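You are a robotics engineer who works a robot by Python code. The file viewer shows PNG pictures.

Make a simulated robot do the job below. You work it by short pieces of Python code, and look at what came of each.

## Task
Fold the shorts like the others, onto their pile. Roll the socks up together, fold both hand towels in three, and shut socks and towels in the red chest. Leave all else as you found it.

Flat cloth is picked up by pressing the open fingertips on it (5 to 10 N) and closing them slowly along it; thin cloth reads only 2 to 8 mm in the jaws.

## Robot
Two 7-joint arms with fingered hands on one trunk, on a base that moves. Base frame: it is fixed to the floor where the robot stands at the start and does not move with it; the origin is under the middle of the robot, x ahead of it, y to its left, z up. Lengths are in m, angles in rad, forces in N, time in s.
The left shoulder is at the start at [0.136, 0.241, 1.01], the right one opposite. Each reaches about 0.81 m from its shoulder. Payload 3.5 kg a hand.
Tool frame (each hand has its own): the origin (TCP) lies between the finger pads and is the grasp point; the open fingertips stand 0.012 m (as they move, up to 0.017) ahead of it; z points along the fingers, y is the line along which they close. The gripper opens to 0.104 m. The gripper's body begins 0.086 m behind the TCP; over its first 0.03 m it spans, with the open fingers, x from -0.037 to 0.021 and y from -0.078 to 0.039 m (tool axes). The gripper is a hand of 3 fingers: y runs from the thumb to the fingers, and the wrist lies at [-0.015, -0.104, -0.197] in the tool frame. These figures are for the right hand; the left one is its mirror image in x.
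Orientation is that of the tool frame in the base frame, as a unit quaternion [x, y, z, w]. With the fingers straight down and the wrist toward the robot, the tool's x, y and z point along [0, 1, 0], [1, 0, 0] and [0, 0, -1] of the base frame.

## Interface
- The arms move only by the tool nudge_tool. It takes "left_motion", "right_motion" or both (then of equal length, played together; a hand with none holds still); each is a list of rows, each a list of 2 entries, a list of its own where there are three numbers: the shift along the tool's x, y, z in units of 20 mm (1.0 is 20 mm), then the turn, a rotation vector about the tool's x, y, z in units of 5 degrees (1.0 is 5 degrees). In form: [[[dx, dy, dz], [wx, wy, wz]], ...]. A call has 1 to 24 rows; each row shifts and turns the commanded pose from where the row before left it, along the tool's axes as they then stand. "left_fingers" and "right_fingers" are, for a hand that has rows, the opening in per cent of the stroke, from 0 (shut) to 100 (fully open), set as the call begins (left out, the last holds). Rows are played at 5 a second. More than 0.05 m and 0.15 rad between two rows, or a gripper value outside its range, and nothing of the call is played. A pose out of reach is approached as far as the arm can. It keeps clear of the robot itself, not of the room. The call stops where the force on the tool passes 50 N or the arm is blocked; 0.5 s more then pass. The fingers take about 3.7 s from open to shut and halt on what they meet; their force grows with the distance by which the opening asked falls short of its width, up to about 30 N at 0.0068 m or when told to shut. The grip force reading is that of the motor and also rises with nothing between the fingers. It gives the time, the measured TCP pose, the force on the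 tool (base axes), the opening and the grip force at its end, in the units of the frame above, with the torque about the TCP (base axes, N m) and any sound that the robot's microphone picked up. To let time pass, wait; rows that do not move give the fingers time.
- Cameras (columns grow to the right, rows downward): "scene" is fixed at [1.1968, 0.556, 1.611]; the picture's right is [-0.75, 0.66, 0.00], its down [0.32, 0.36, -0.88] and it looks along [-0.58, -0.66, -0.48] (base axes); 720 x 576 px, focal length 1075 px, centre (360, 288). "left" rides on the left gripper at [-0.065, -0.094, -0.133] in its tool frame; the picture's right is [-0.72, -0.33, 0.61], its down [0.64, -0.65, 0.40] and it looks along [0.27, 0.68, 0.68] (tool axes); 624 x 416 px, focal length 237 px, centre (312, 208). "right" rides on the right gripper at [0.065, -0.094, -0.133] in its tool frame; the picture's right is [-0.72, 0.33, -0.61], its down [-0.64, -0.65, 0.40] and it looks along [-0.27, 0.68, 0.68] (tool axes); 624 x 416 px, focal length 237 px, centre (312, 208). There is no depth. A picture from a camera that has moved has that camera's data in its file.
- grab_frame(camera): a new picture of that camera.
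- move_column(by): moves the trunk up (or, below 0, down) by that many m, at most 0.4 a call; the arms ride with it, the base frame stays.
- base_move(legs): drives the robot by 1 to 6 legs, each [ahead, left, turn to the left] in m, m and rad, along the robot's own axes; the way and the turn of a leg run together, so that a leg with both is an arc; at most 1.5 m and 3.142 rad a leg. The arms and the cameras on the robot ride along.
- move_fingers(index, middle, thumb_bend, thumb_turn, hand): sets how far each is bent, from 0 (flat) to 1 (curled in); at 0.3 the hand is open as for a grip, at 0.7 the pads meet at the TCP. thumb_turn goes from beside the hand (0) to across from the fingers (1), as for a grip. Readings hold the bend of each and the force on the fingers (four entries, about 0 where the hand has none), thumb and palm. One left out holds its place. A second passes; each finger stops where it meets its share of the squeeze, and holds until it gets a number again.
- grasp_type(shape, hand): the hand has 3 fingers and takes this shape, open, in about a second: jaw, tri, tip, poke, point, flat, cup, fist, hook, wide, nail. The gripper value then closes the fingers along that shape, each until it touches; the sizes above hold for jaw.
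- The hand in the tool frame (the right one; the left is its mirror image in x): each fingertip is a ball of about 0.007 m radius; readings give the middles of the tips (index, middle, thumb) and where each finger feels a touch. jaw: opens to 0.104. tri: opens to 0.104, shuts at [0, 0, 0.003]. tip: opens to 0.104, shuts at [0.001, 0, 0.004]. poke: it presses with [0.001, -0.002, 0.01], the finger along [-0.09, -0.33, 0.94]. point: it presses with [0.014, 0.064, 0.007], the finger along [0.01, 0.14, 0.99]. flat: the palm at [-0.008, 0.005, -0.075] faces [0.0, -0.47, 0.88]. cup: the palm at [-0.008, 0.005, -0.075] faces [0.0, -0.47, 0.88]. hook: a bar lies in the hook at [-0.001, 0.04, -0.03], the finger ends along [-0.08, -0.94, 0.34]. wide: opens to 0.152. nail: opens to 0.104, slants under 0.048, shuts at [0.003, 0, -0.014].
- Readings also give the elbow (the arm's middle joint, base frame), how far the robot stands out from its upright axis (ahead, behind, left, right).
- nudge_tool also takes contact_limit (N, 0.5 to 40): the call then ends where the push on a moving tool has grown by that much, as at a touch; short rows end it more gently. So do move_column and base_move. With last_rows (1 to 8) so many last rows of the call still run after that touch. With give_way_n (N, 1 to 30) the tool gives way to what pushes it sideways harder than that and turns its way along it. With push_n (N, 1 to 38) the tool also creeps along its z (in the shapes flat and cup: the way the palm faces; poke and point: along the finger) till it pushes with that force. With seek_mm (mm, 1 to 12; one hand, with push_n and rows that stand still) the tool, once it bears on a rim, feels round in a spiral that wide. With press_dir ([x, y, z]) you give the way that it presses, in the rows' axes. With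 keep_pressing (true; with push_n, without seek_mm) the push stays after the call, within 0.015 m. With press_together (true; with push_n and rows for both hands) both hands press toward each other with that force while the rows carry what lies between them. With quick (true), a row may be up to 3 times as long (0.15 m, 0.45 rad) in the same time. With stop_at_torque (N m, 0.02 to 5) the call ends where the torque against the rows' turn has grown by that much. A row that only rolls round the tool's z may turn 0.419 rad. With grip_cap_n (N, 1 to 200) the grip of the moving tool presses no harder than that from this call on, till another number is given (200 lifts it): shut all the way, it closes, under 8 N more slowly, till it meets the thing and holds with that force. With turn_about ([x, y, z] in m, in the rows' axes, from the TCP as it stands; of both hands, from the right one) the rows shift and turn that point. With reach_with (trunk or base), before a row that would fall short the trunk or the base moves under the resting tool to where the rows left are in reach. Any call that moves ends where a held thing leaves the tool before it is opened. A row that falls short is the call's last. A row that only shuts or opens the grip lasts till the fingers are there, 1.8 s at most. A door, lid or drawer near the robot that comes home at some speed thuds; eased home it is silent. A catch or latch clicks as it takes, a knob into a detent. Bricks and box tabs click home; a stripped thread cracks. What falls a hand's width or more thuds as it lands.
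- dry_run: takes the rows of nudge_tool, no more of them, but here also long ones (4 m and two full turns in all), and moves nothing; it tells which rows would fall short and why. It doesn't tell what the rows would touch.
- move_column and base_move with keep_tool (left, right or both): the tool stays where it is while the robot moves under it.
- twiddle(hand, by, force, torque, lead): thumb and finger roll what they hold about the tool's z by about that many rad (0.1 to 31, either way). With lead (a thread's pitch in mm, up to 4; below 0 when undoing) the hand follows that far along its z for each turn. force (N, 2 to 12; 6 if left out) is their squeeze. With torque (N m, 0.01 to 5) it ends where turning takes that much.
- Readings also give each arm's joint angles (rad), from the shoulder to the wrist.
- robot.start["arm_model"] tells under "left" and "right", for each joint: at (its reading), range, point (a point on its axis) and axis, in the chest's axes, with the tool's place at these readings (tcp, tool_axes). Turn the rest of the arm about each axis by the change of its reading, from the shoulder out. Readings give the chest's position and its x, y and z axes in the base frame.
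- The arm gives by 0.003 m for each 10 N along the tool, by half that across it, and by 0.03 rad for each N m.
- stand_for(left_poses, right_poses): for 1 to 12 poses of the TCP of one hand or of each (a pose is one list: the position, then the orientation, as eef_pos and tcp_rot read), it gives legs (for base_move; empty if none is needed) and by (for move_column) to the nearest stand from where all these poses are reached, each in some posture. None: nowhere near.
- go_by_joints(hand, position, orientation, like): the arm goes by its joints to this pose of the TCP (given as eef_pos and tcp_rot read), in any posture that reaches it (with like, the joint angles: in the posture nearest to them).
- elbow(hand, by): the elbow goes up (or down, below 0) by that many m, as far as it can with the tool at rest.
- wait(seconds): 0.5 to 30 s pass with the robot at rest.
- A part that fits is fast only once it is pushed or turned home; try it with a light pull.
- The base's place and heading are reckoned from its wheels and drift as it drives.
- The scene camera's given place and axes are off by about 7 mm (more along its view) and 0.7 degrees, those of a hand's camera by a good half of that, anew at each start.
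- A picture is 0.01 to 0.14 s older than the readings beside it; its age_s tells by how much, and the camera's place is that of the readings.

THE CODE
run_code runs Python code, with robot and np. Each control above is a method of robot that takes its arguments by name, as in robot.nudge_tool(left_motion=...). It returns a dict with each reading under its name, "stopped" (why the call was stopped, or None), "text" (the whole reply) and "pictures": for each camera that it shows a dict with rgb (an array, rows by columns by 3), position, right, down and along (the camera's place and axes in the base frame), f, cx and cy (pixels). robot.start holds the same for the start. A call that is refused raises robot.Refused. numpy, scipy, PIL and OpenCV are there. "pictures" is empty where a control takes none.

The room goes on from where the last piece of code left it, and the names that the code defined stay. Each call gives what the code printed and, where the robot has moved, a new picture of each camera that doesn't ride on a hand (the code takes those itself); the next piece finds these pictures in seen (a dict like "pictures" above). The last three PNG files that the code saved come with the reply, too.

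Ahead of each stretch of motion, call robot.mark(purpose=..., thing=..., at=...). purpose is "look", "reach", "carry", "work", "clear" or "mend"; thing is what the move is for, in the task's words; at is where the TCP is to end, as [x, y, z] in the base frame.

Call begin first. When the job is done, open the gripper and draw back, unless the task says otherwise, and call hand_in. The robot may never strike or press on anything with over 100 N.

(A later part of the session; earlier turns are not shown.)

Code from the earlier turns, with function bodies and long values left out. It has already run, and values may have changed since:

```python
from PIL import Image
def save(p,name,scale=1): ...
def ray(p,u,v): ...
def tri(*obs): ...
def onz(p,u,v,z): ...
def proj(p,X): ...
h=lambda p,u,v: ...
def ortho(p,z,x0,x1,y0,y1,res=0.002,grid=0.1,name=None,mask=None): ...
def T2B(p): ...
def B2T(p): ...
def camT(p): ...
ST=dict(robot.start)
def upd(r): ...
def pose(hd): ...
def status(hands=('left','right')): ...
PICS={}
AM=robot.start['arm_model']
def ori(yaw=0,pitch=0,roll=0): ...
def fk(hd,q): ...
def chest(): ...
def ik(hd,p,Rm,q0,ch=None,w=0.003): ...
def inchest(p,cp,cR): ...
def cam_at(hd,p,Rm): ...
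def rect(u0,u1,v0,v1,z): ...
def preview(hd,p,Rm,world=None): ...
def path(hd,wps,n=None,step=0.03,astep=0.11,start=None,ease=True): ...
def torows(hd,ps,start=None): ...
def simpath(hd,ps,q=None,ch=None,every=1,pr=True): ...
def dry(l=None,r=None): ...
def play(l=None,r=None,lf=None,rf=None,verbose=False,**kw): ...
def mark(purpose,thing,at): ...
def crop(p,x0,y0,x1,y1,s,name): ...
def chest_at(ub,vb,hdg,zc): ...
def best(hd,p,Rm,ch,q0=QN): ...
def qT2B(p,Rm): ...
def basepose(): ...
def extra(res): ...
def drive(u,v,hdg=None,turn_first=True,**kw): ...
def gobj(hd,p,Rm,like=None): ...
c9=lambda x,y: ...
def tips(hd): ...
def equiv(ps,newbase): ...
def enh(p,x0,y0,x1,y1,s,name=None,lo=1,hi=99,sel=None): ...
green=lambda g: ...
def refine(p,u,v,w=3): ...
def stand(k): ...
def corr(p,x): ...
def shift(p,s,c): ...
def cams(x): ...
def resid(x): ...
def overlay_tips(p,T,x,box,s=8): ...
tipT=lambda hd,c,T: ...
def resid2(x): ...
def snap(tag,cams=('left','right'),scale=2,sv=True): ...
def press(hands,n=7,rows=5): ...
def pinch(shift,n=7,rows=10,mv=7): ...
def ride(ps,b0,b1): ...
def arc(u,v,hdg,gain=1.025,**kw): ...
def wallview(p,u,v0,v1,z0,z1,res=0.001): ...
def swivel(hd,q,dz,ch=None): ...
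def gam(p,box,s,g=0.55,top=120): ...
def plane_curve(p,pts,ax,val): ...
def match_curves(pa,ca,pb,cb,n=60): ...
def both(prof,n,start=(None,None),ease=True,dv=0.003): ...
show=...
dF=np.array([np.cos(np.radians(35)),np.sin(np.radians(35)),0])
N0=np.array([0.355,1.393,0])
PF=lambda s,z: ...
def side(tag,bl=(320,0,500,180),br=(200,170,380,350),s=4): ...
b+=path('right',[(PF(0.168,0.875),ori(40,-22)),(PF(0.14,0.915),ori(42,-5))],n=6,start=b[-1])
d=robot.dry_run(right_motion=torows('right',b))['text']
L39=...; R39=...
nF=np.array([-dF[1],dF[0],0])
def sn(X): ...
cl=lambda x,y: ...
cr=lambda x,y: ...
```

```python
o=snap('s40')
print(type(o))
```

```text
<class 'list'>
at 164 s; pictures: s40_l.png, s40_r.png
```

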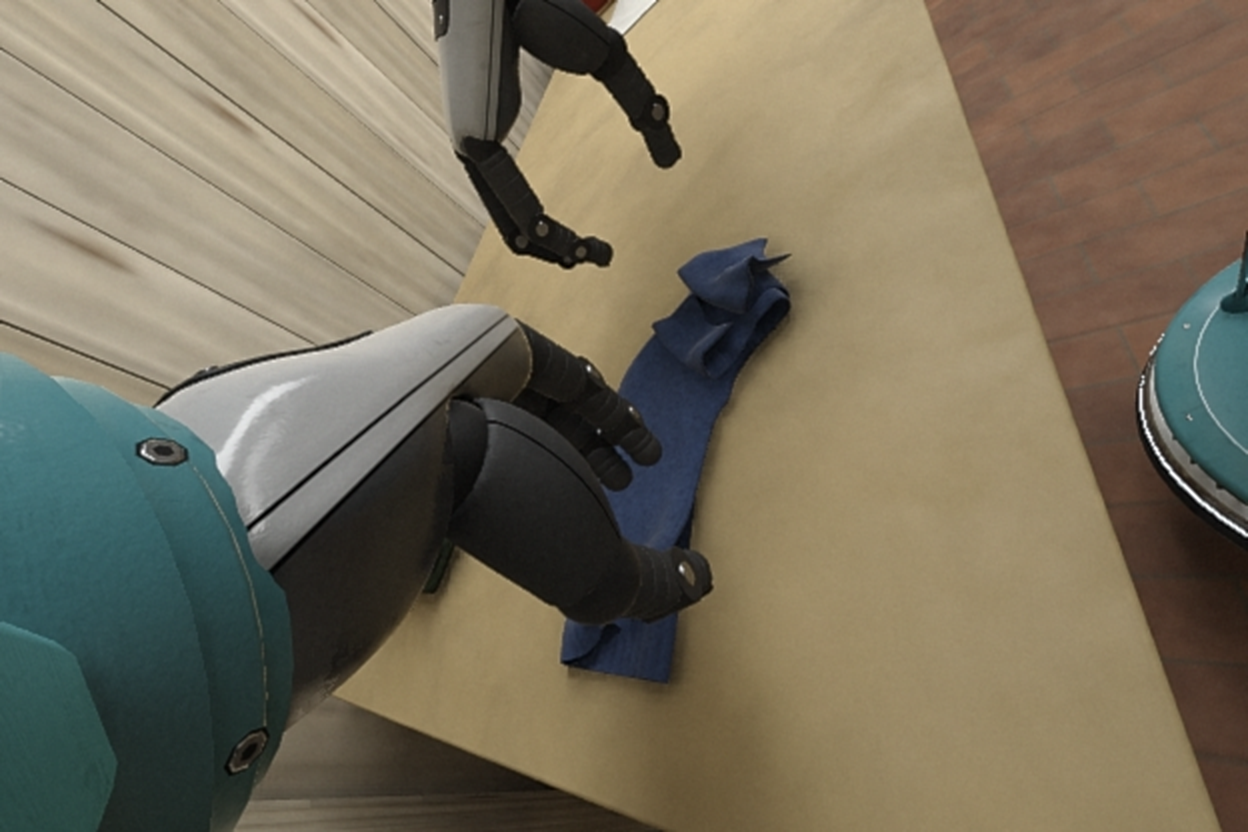

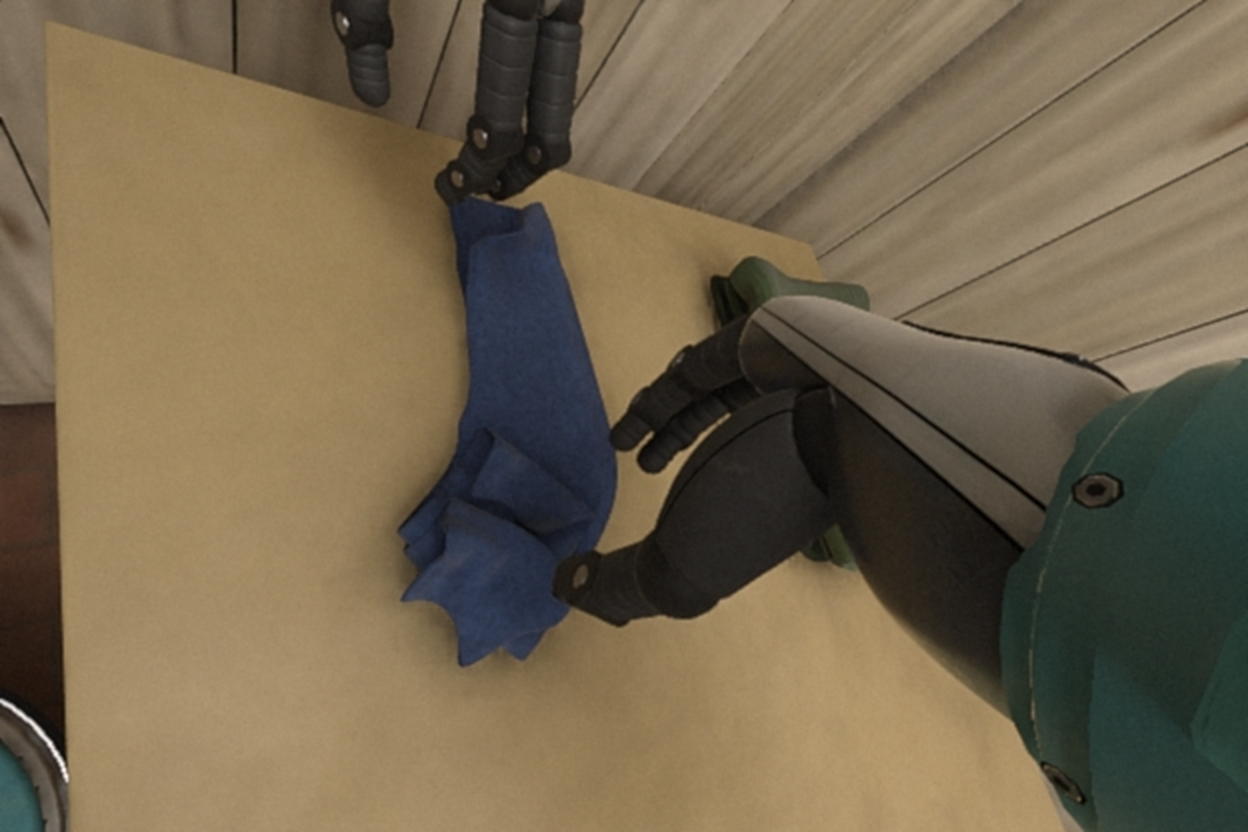

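```python
L,R=PICS['s40_l'],PICS['s40_r']
a=gam(L,(260,250,380,360),6,0.7,110);b=gam(R,(200,80,320,190),6,0.7,110)
Image.fromarray(np.hstack([a,b])).save('c1.png')
oa=ortho(L,0.805,0.30,0.68,1.36,1.78,0.0006,0.05);ob=ortho(R,0.805,0.30,0.68,1.36,1.78,0.0006,0.05)
Image.fromarray((np.clip(np.hstack([oa,ob])/160,0,1)**0.8*255).astype(np.uint8)).save('c2.png')
print(AM['left']['range'],AM['right']['range'])
```

```text
[[-1.15192, 2.96706], [-0.40143, 2.56563], [-2.56563, 2.56563], [0.03491, 2.51327], [-2.86234, 2.86234], [-2.00713, 2.00713], [-3.00197, 3.00197]] [[-1.15192, 2.96706], [-0.40143, 2.56563], [-2.56563, 2.56563], [0.03491, 2.51327], [-2.86234, 2.86234], [-2.00713, 2.00713], [-3.00197, 3.00197]]
at 164 s; pictures: c1.png, c2.png
```

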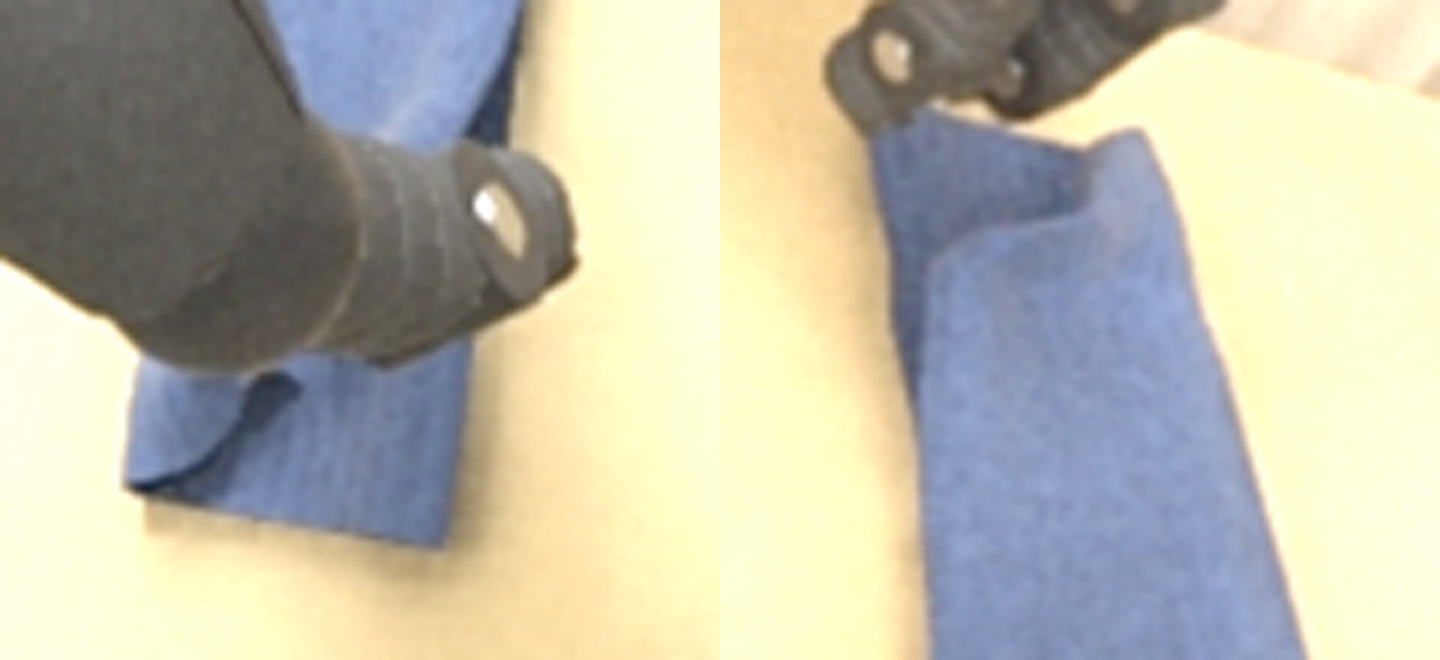

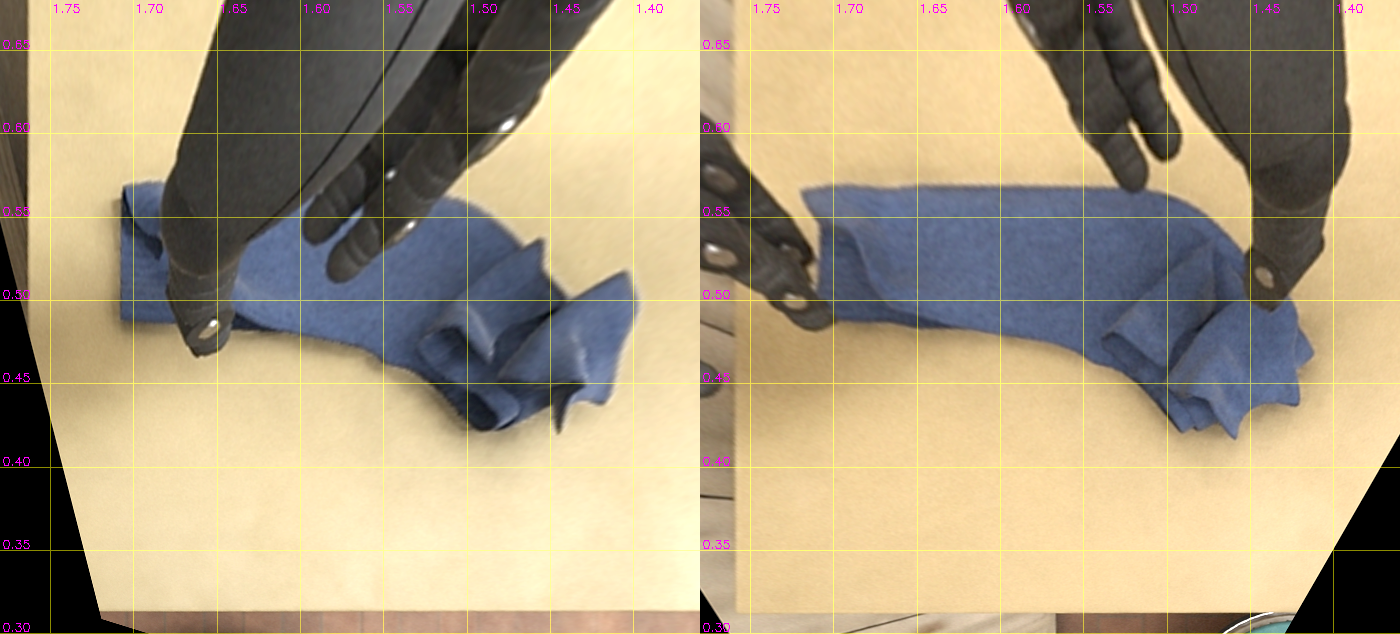

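```python
print(ST['right_fingertips'],ST['left_fingertips'])
pL=np.array([0.535,1.668,0.822]);RL=ori(-90,0)
psL=path('left',[(np.array([0.525,1.668,0.865]),ori(-85,0)),(pL,RL)])
q,w,ez=simpath('left',psL,every=2)
cp,cR=chest();print('links',[(cp+cR@x).round(3) for x in fk('left',q)[2][[3,5]]])
ftR=np.array(ST['right_fingertips'])[:2].mean(0)
def tcp_for(tip,Rm,ft): return np.asarray(tip)-Rm@ft
RR=ori(38,-18)
tipR=lambda s,zb,n=0.008:PF(s,zb+0.007)+n*nF
print(N0,dF,nF)
psR=path('right',[(tcp_for(tipR(0.164,0.84),RR,ftR),RR)],n=len(psL))
q2,w,ez=simpath('right',psR,every=2)
st=[(tcp_for(tipR(s,zb),RR,ftR),RR) for s,zb in [(0.164,0.811),(0.12,0.812),(0.08,0.809),(0.03,0.8065),(-0.02,0.8065)]]
simpath('right',st,q=q2)
dry(l=psL,r=psR)
for X in [tri((L,260+ 150/6,250+ 490/6),(R,200+(1135-720)/6,80+135/6))]: print(X)
```

```text
[[0.0059, 0.0324, 0.0043], [-0.0108, 0.0332, 0.0042], [0.0002, -0.0327, 0.0023]] [[-0.006, 0.0265, 0.0041], [0.0116, 0.0273, 0.0045], [0.0006, -0.0277, 0.0033]]
0 [0.45  1.655 0.894] [ 1.03  0.25 -0.33  1.43  1.13 -1.74 -0.86] 0.0 [0.16 1.74 0.95]
2 [0.491 1.663 0.887] [ 1.24  0.16 -0.4   1.    1.14 -1.73 -1.17] 0.0 [0.2  1.73 1.  ]
4 [0.518 1.668 0.872] [ 1.55 -0.01 -0.47  0.25  1.11 -1.64 -1.65] 0.0012 [0.25 1.69 1.09]
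6 [0.533 1.668 0.838] [ 1.53 -0.03 -0.49  0.2   1.09 -1.58 -1.81] 0.0218 [0.25 1.68 1.08]
7 [0.535 1.668 0.822] [ 1.5  -0.04 -0.5   0.2   1.09 -1.56 -1.84] 0.0265 [0.25 1.68 1.08]
links [array([0.25 , 1.679, 1.076]), array([0.513, 1.761, 1.026])]
[0.355 1.393 0.   ] [0.8192 0.5736 0.    ] [-0.5736  0.8192  0.    ]
0 [0.469 1.473 0.911] [ 1.84  0.53 -1.7   1.93  1.1  -1.22  1.17] 0.0 [0.45 1.13 1.15]
2 [0.466 1.474 0.896] [ 1.82  0.49 -1.71  1.88  1.14 -1.23  1.16] 0.0 [0.45 1.14 1.14]
4 [0.463 1.476 0.881] [ 1.8   0.46 -1.72  1.82  1.19 -1.24  1.14] 0.0 [0.45 1.15 1.13]
6 [0.46  1.477 0.865] [ 1.77  0.42 -1.73  1.75  1.23 -1.25  1.12] 0.0 [0.45 1.16 1.13]
7 [0.46  1.477 0.861] [ 1.77  0.41 -1.73  1.73  1.25 -1.26  1.11] 0.0 [0.45 1.17 1.12]
0 [0.46  1.477 0.832] [ 1.71  0.4  -1.76  1.71  1.19 -1.21  1.12] 0.0 [0.45 1.17 1.11]
1 [0.424 1.452 0.833] [ 1.72  0.47 -1.77  1.91  1.13 -1.26  1.26] 0.0 [0.45 1.15 1.11]
2 [0.391 1.429 0.83 ] [ 1.71  0.52 -1.79  2.08  1.08 -1.3   1.37] 0.0 [0.45 1.13 1.11]
3 [0.35  1.4   0.828] [ 1.69  0.57 -1.82  2.27  1.   -1.36  1.51] 0.0 [0.45 1.12 1.1 ]
4 [0.309 1.372 0.828] [ 1.67  0.59 -1.84  2.45  0.93 -1.45  1.65] 0.0 [0.44 1.11 1.1 ]
left hand would fall short: row 6, 7, 8 (row 6: the arm is stretched; short by 0.015 m and 0.087 rad; the last pose is in reach with the trunk moved by -0.2 m; with reach_with the robot looks for a place from which the rows are in reach)
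left fingertips at the last pose, as now bent (base frame): [[1.048, 1.368, 0.818], [1.064, 1.362, 0.818], [1.072, 1.418, 0.819]]
right fingertips at the last pose, as now bent (base frame): [[0.954, 1.252, 0.847], [0.96, 1.236, 0.847], [0.898, 1.227, 0.868]]
(array([0.5531, 1.7063, 0.814 ]), [0.0016, 0.0016])
at 164 s; pictures: scene
```

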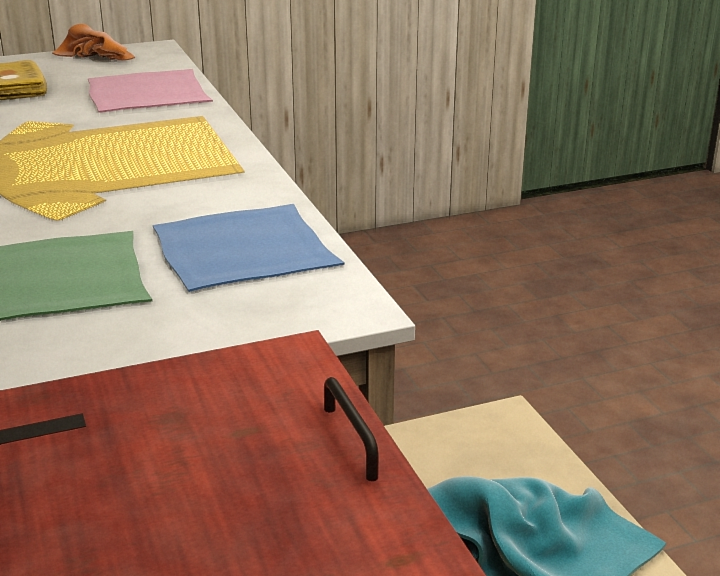

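```python
qL0=np.array(ST['left_joint angles']);qR0=np.array(ST['right_joint angles'])
st2=[(tcp_for(tipR(s,zb),ori(38,pt),ftR),ori(38,pt)) for s,zb,pt in [(0.164,0.811,-18),(0.12,0.812,-18),(0.08,0.809,-16),(0.03,0.8065,-12),(-0.01,0.8065,-10)]]
for b,zc in [((-0.027,1.337,22),1.133),((-0.027,1.337,22),1.08),((-0.027,1.337,22),1.05),((0.02,1.35,15),1.133),((0.02,1.35,8),1.133),((0.03,1.35,10),1.16)]:
    ch=chest_at(*b,zc)
    q,w,ez=simpath('left',[pose('left')]+psL,ch=ch,pr=False);el=ik('left',pL,RL,q,ch)[2]
    q2,w2,ez2=simpath('right',[pose('right')]+psR+st2,ch=ch,pr=False);el2=ik('right',*st2[-1],q2,ch)[2]
    print(b,zc,'L',q.round(2),round(w,4),el.round(2),'R',q2.round(2),round(w2,4),el2.round(2))
```

```text
(-0.027, 1.337, 22) 1.133 L [ 1.52 -0.04 -0.5   0.2   1.09 -1.57 -1.84] 0.0225 [0.26 1.68 1.07] R [ 1.64  0.58 -1.87  2.48  0.75 -1.5   1.71] 0.0092 [0.45 1.12 1.08]
(-0.027, 1.337, 22) 1.08 L [ 1.66 -0.04 -0.52  0.2   1.13 -1.7  -1.77] 0.0047 [0.28 1.69 1.05] R [ 1.84  0.51 -1.74  2.48  1.09 -1.56  1.72] 0.0308 [0.47 1.15 1.07]
(-0.027, 1.337, 22) 1.05 L [ 1.62  0.02 -0.51  0.48  1.17 -1.81 -1.6 ] 0.0001 [0.28 1.71 1.  ] R [ 1.96  0.48 -1.66  2.48  1.26 -1.58  1.73] 0.0383 [0.48 1.16 1.07]
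(0.02, 1.35, 15) 1.133 L [ 1.15  0.26 -0.42  0.97  1.17 -1.81 -1.48] 0.0 [0.28 1.74 0.98] R [ 1.63  0.36 -1.89  2.48  0.77 -1.57  1.79] 0.0133 [0.47 1.14 1.08]
(0.02, 1.35, 8) 1.133 L [ 1.    0.41 -0.27  1.19  1.19 -1.87 -1.41] 0.0001 [0.28 1.74 0.95] R [ 1.64  0.29 -1.89  2.45  0.74 -1.52  1.73] 0.0 [0.44 1.11 1.08]
(0.03, 1.35, 10) 1.16 L [ 0.99  0.36 -0.32  1.08  1.16 -1.8  -1.49] 0.0001 [0.28 1.74 0.98] R [ 1.54  0.31 -1.95  2.43  0.63 -1.52  1.74] 0.0 [0.45 1.11 1.08]
at 164 s; pictures: none, as the robot has not moved
```

```python
mark('mend','socks',[0.535,1.668,0.822])
arc(0.02,1.35,8,keep_tool='both')
status()
RL=ori(-90,0)
psL=path('left',[(np.array([0.52,1.668,0.875]),ori(-84,0)),(np.array([0.535,1.668,0.845]),RL)])
psR=path('right',[(tcp_for(tipR(0.164,0.845),RR,ftR),RR)],n=len(psL))
q,w,ez=simpath('left',psL,every=2)
if w<0.003:
    play(l=psL,r=psR,lf=55)
    status()
    L,R=snap('s41')
```

```text
legs [[0.050370547717622546, 0.0004871903308840324, -0.24545819323134224]]
t 167.0 stopped None
left p [0.4359 1.6534 0.8948] y [ 0.53 -0.84  0.08] z [ 0.04 -0.06 -1.  ] F [-1.2 -0.9 -0.1] gap 0.0384 gf 0.1 elb [0.17 1.78 0.9 ] q [ 0.57  0.56  0.05  2.04  1.27 -1.79 -0.58]
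right p [0.469  1.4737 0.9151] y [ 0.74  0.67 -0.09] z [-0.06 -0.06 -1.  ] F [ 0.2 -0.2  0.4] gap 0.05 gf 0.0 elb [0.44 1.13 1.15] q [ 1.83  0.21 -1.66  1.86  1.1  -1.22  1.16]
base [0.0189 1.3467] 0.137 chest [0.0885 1.3576 1.1334] out [0.53, 0.24, 0.47, 0.33] travel [-0.227, 0.527]
0 [0.448 1.656 0.894] [ 0.63  0.56  0.01  1.95  1.28 -1.81 -0.65] 0.0 [0.19 1.78 0.91]
2 [0.485 1.664 0.889] [ 0.81  0.53 -0.12  1.68  1.3  -1.85 -0.89] 0.0 [0.23 1.77 0.93]
4 [0.516 1.668 0.877] [ 0.97  0.48 -0.24  1.41  1.28 -1.9  -1.14] 0.0 [0.26 1.76 0.96]
6 [0.535 1.668 0.845] [ 1.04  0.44 -0.32  1.18  1.25 -1.87 -1.37] 0.0 [0.28 1.75 0.97]
>> left joints allow a turn about the tool's z of: [1.571, -3.491] | right joints allow a turn about the tool's z of: [1.396, -1.745]
t 168.9 stopped None
left p [0.5355 1.6681 0.8447] y [ 0. -1. -0.] z [-0.  0. -1.] F [-0.4  0.4  0.4] gap 0.0558 gf 0.1 elb [0.28 1.77 0.98] q [ 1.08  0.52 -0.47  1.18  1.38 -1.79 -1.35]
right p [0.4599 1.477  0.8665] y [ 0.75  0.59 -0.31] z [-0.25 -0.19 -0.95] F [0.3 0.  0.7] gap 0.05 gf 0.1 elb [0.44 1.16 1.12] q [ 1.75  0.1  -1.7   1.64  1.26 -1.28  1.08]
base [0.0189 1.3467] 0.137 chest [0.0889 1.3576 1.1332] out [0.63, 0.24, 0.45, 0.3] travel [-0.227, 0.527]
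at 169 s; pictures: scene, s41_l.png, s41_r.png
```

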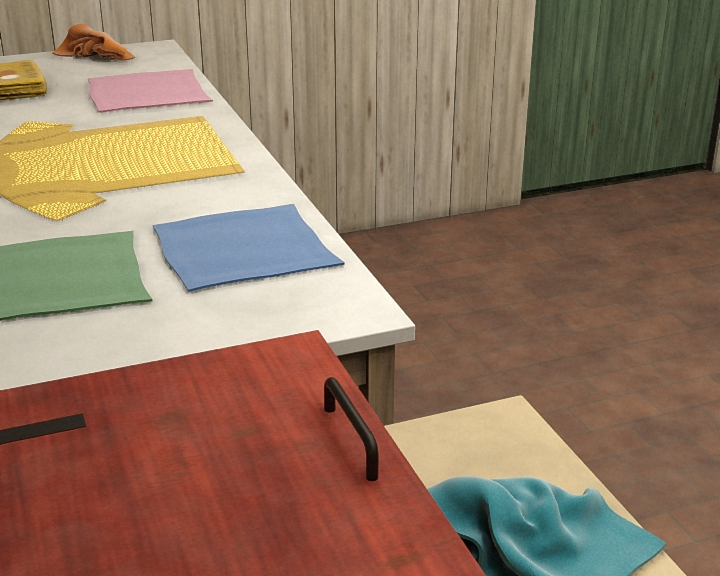

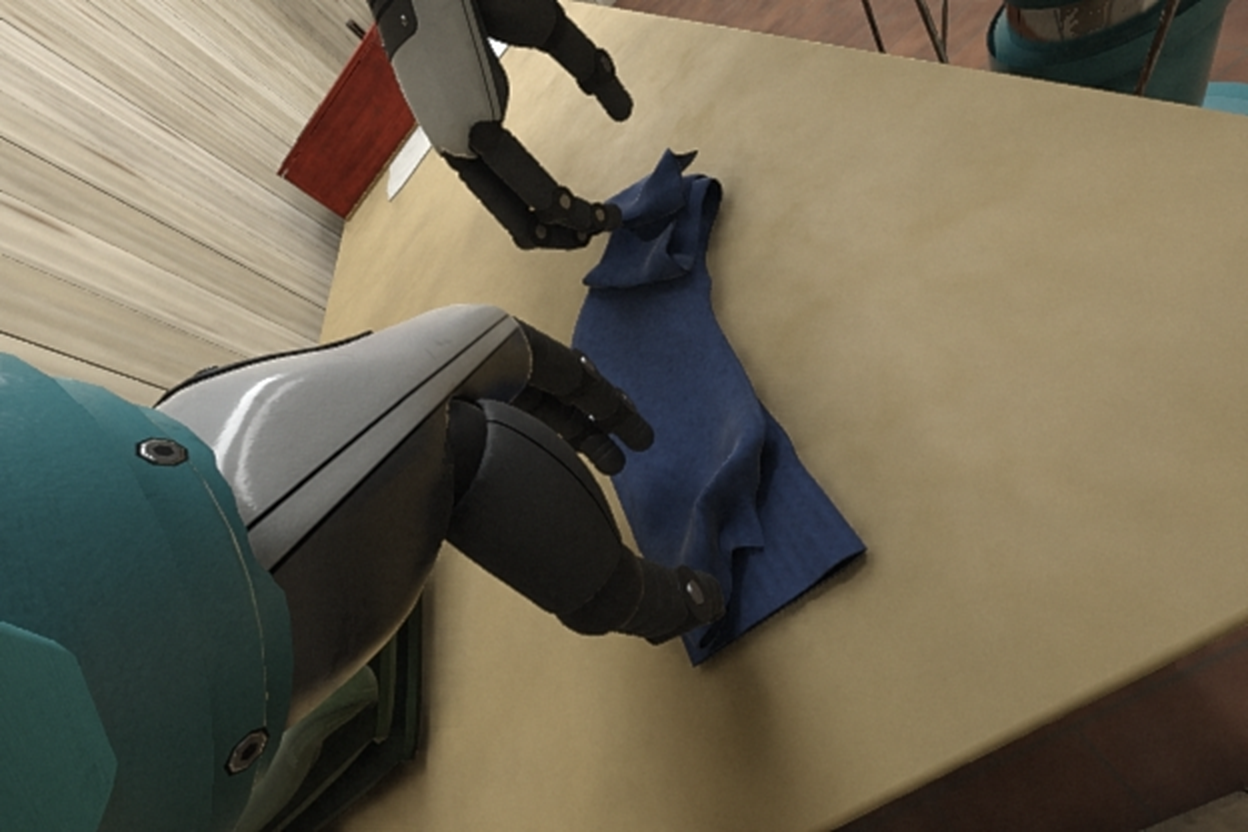

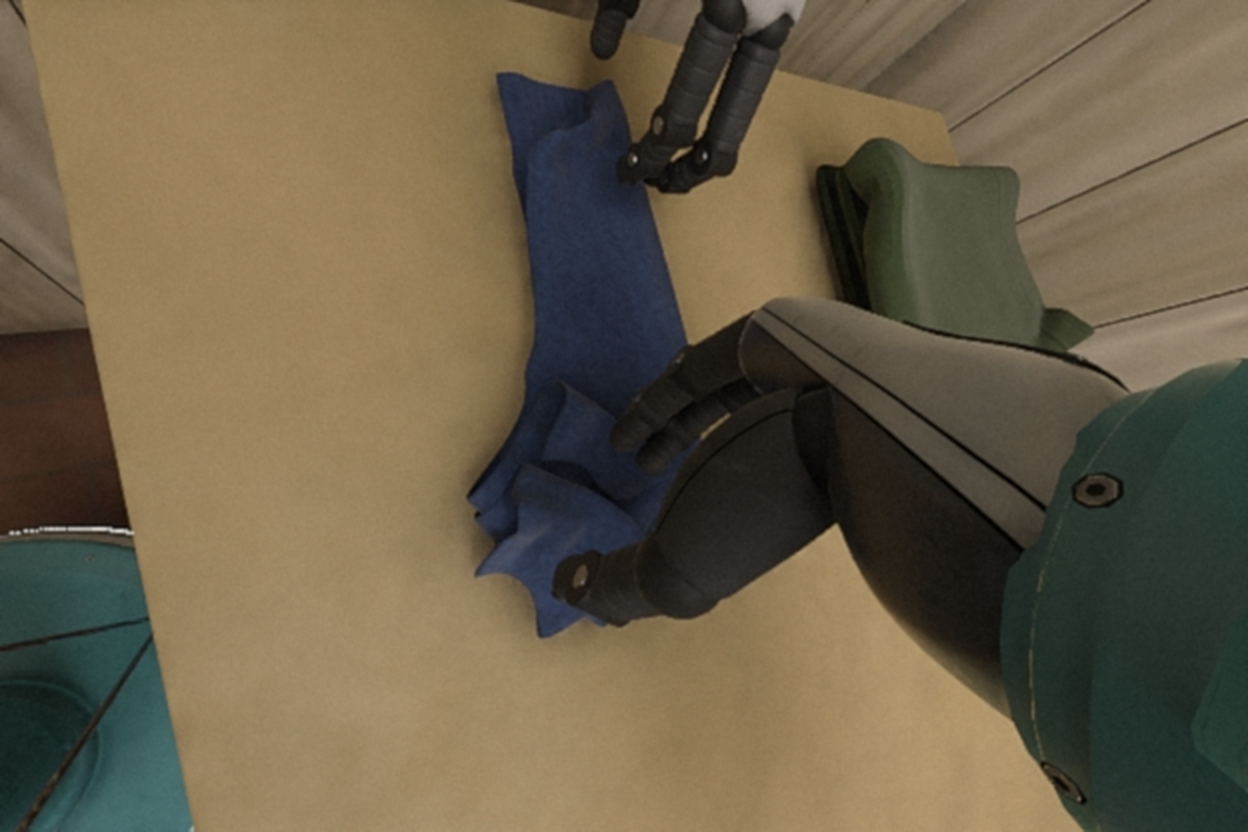

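```python
L,R=PICS['s41_l'],PICS['s41_r']
oa=ortho(L,0.805,0.38,0.62,1.38,1.78,0.0005,0.02);ob=ortho(R,0.805,0.38,0.62,1.38,1.78,0.0005,0.02)
Image.fromarray((np.clip(np.vstack([oa,ob])/140,0,1)**0.8*255).astype(np.uint8)).save('c2.png')
print('A near corner',onz(L,866/2,549/2,0.803),onz(R,498/2,73/2,0.803),tri(h(L,866,549),h(R,498,73)))
print('B fold near', tri(h(L,697,268),h(R,561,380)))
print('A tip', tri(h(L,697,152),h(R,476,574)), 'loop',tri(h(L,720,185),h(R,468,498)))
print(tips('left'),[sn(x) for x in tips('right')])
a=gam(L,(280,60,400,170),6,0.7,100);b=gam(L,(320,190,440,300+0),6,0.7,100)
Image.fromarray(np.hstack([a,b])).save('c1.png')
```

```text
A near corner [0.488  1.7086 0.803 ] [0.49   1.7135 0.803 ] (array([0.4879, 1.7097, 0.8069]), [0.0002, 0.0002])
B fold near (array([0.4687, 1.5371, 0.8126]), [0.0065, 0.0065])
A tip (array([0.4136, 1.4602, 0.817 ]), [0.0002, 0.0002]) loop (array([0.4194, 1.4913, 0.8074]), [0.0004, 0.0004])
[[0.5296 1.6316 0.841 ]
 [0.5464 1.6325 0.8398]
 [0.5361 1.7033 0.841 ]] [array([0.1632, 0.0163, 0.8524]), array([ 0.1649, -0.0004,  0.8522]), array([0.1024, 0.0071, 0.8745])]
at 169 s; pictures: c2.png, c1.png
```

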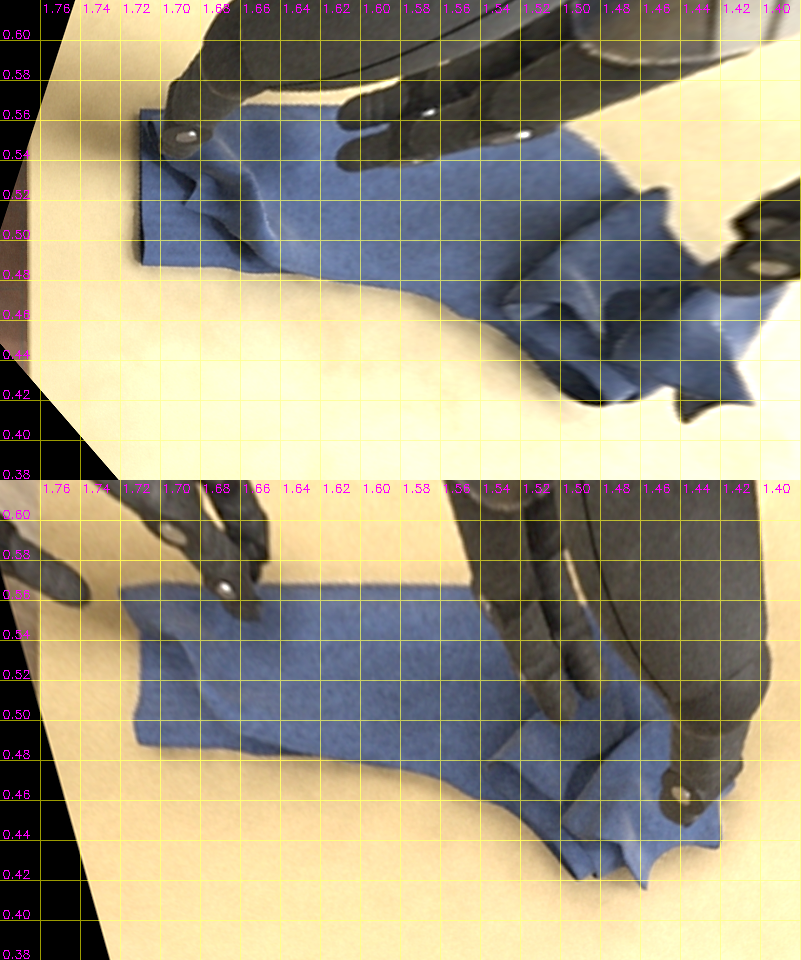

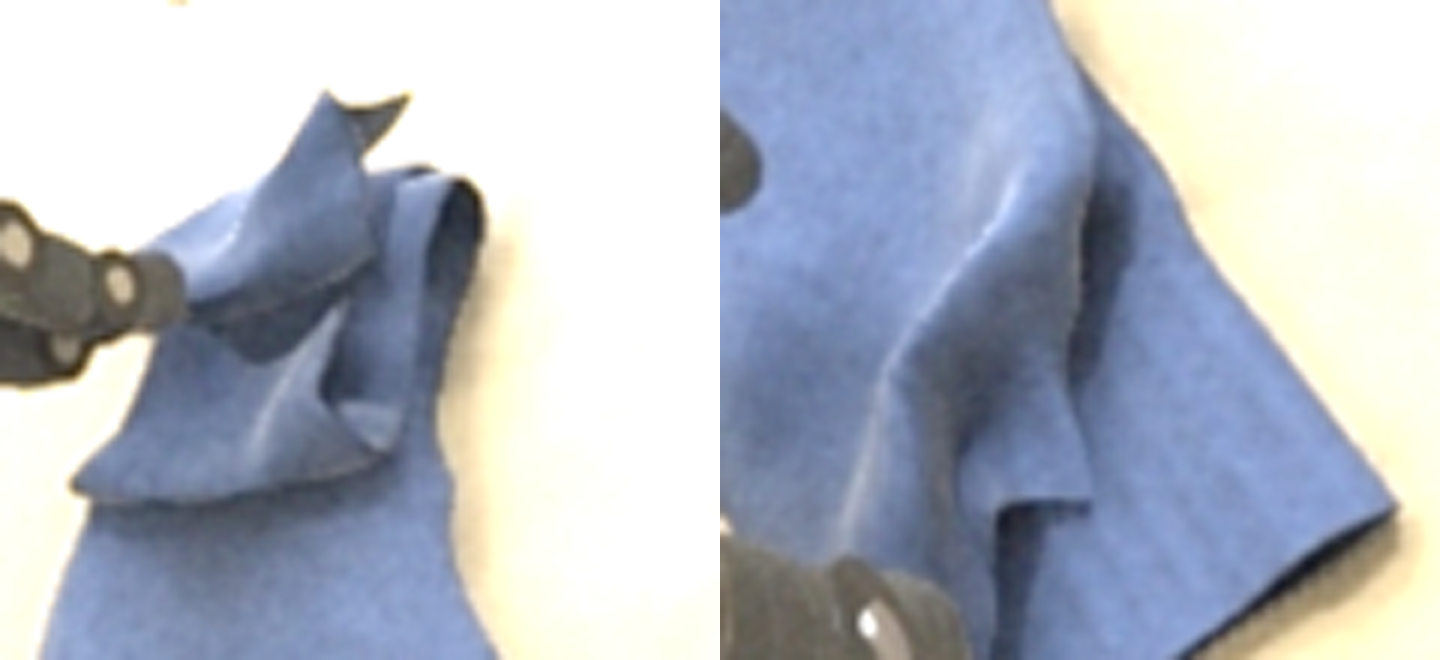

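```python
mark('reach','socks',[0.535,1.641,0.816])
play(l=path('left',[(np.array([0.535,1.669,0.823]),RL)],n=3))
press(['left'],6,5);status(['left'])
pinch({'left':0.027},6,10,7);status(['left']);print(ST['left_fingertips'])
L,R=snap('s42',sv=False);show(L,R)
```

```text
>> left joints allow a turn about the tool's z of: [1.571, -3.665]
>> left joints allow a turn about the tool's z of: [1.571, -3.665]
t 171.6 stopped None
left p [0.5338 1.6685 0.8141] y [ 0. -1.  0.] z [ 0.  0. -1.] F [-0.4  0.2  5.3] gap 0.0558 gf 0.2 elb [0.27 1.76 0.97] q [ 1.04  0.51 -0.48  1.14  1.36 -1.74 -1.41]
base [0.0189 1.3467] 0.137 chest [0.0887 1.3575 1.1333] out [0.63, 0.24, 0.45, 0.3] travel [-0.227, 0.527]
>> left joints allow a turn about the tool's z of: [1.745, -2.967]
t 174.1 stopped None
left p [0.534  1.6402 0.8147] y [ 0.   -1.    0.01] z [ 0.   -0.01 -1.  ] F [-0.1 -0.7  6.5] gap 0.0 gf 30.1 elb [0.27 1.75 0.96] q [ 1.02  0.48 -0.48  1.21  1.35 -1.72 -1.34]
base [0.0189 1.3467] 0.137 chest [0.0885 1.3571 1.1332] out [0.63, 0.24, 0.44, 0.3] travel [-0.227, 0.527]
[[-0.0068, 0.0042, 0.0046], [0.01, 0.0022, 0.0047], [0.0, -0.0148, 0.0039]]
at 174 s; pictures: scene, c1.png
```

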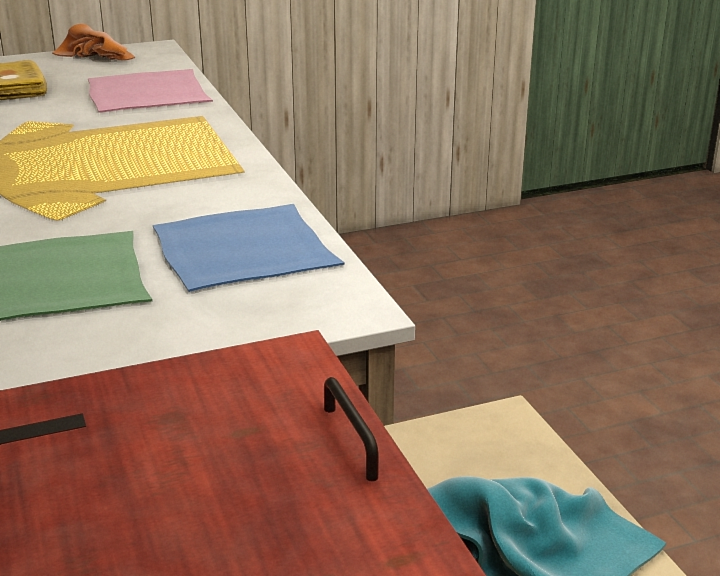

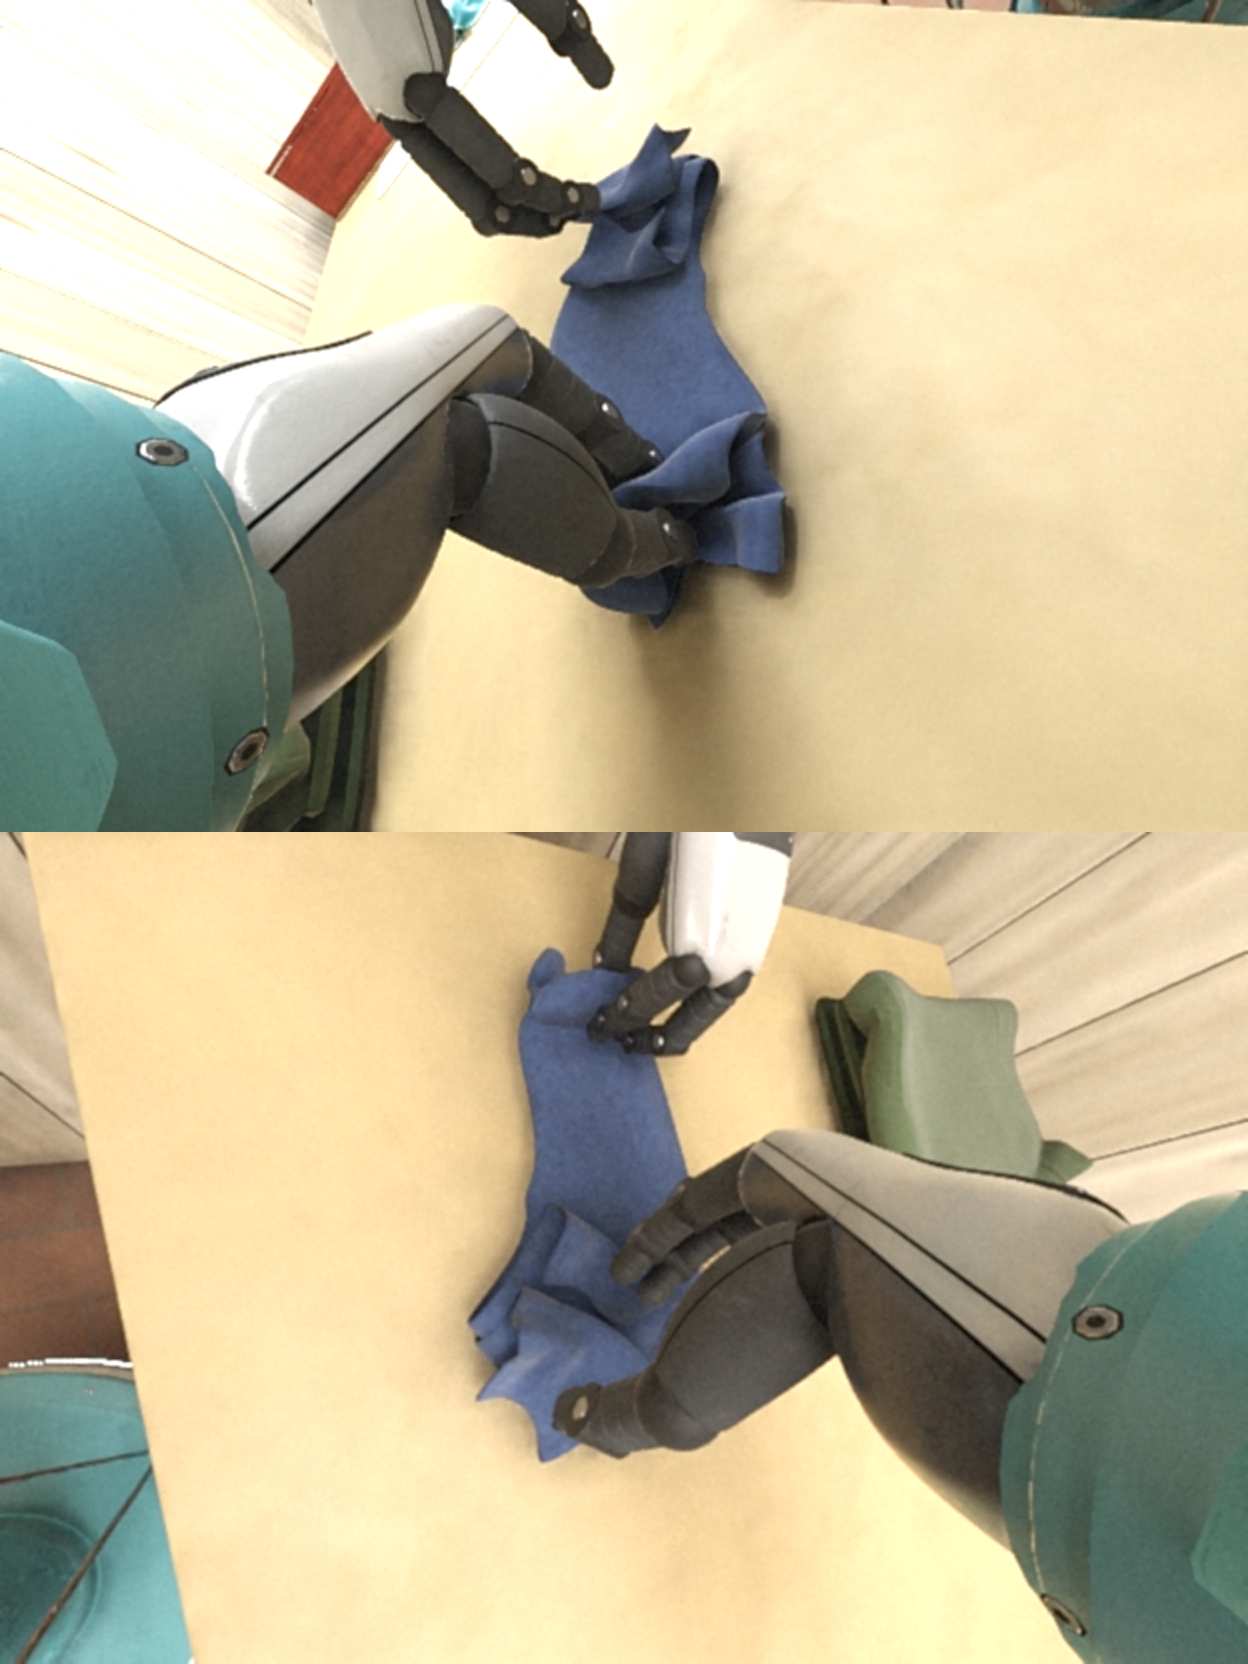

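```python
a=gam(L,(280,190,410,320),6,0.7,100);b=gam(R,(240,30,370,160),6,0.7,100)
Image.fromarray(np.hstack([a,b])).save('c1.png')
oa=ortho(L,0.805,0.44,0.62,1.56,1.76,0.0003,0.02)
Image.fromarray((np.clip(oa/120,0,1)**0.8*255).astype(np.uint8)).save('c2.png')
print(tips('left'))
```

```text
[[0.5273 1.636  0.8101]
 [0.5441 1.638  0.81  ]
 [0.5341 1.655  0.8107]]
at 174 s; pictures: c1.png, c2.png
```

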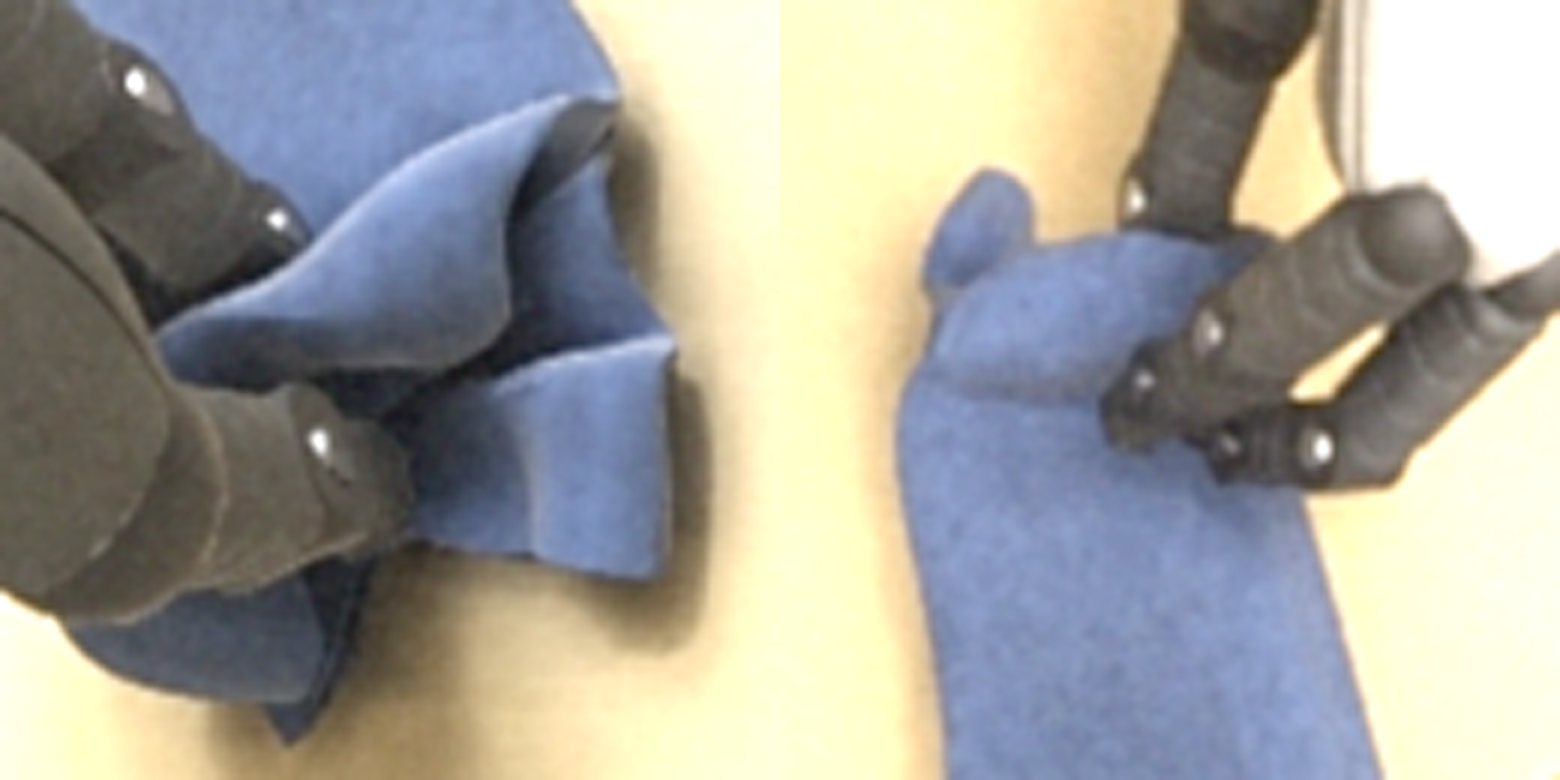

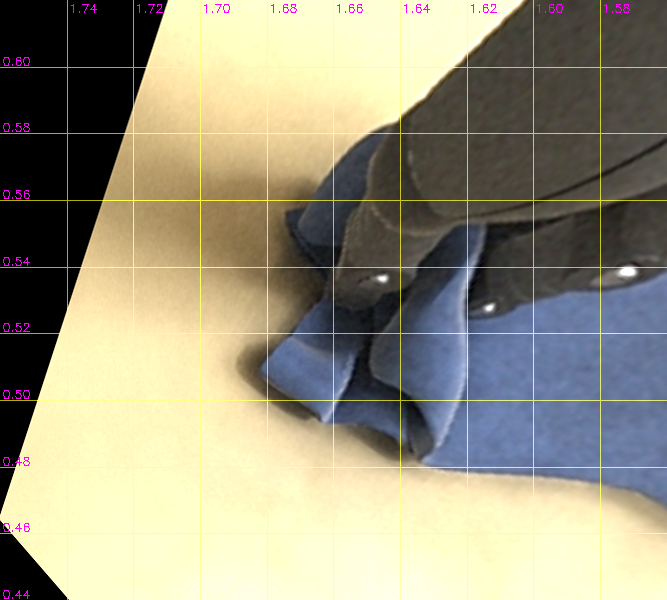

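```python
ftR=np.array(ST['right_fingertips'])[:2].mean(0)
wp=[(tcp_for(tipR(s,zb),ori(38,pt),ftR),ori(38,pt)) for s,zb,pt in [(0.163,0.816,-18),(0.157,0.8095,-18),(0.12,0.8105,-18),(0.08,0.808,-16),(0.03,0.806,-13),(-0.005,0.8055,-10)]]
ps=path('right',wp[:1],n=3)+path('right',wp[1:],start=wp[0],n=14,ease=False)
simpath('right',ps,every=4)
mark('mend','socks',wp[-1][0])
play(r=ps[:9]);status(['right'])
L,R=snap('s43',sv=False);show(L,R)
```

```text
0 [0.46  1.477 0.857] [ 1.74  0.09 -1.71  1.63  1.24 -1.26  1.08] 0.0 [0.44 1.16 1.12]
4 [0.442 1.465 0.831] [ 1.7   0.12 -1.76  1.72  1.17 -1.25  1.16] 0.0 [0.44 1.16 1.1 ]
8 [0.401 1.436 0.829] [ 1.7   0.2  -1.78  1.96  1.07 -1.29  1.34] 0.0 [0.44 1.13 1.1 ]
12 [0.36  1.407 0.825] [ 1.68  0.26 -1.83  2.2   0.93 -1.36  1.52] 0.0 [0.44 1.11 1.1 ]
16 [0.32  1.379 0.822] [ 1.64  0.29 -1.89  2.41  0.75 -1.48  1.7 ] 0.0 [0.44 1.1  1.08]
>> right joints allow a turn about the tool's z of: [1.92, -2.793]
t 176.4 stopped None
right p [0.4003 1.4357 0.829 ] y [ 0.76  0.59 -0.29] z [-0.23 -0.18 -0.96] F [0.4 0.4 0.9] gap 0.05 gf 0.1 elb [0.44 1.13 1.1 ] q [ 1.69  0.2  -1.78  1.96  1.07 -1.3   1.34]
base [0.0189 1.3467] 0.137 chest [0.0882 1.3572 1.1342] out [0.63, 0.24, 0.44, 0.33] travel [-0.227, 0.527]
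at 176 s; pictures: scene, c1.png
```

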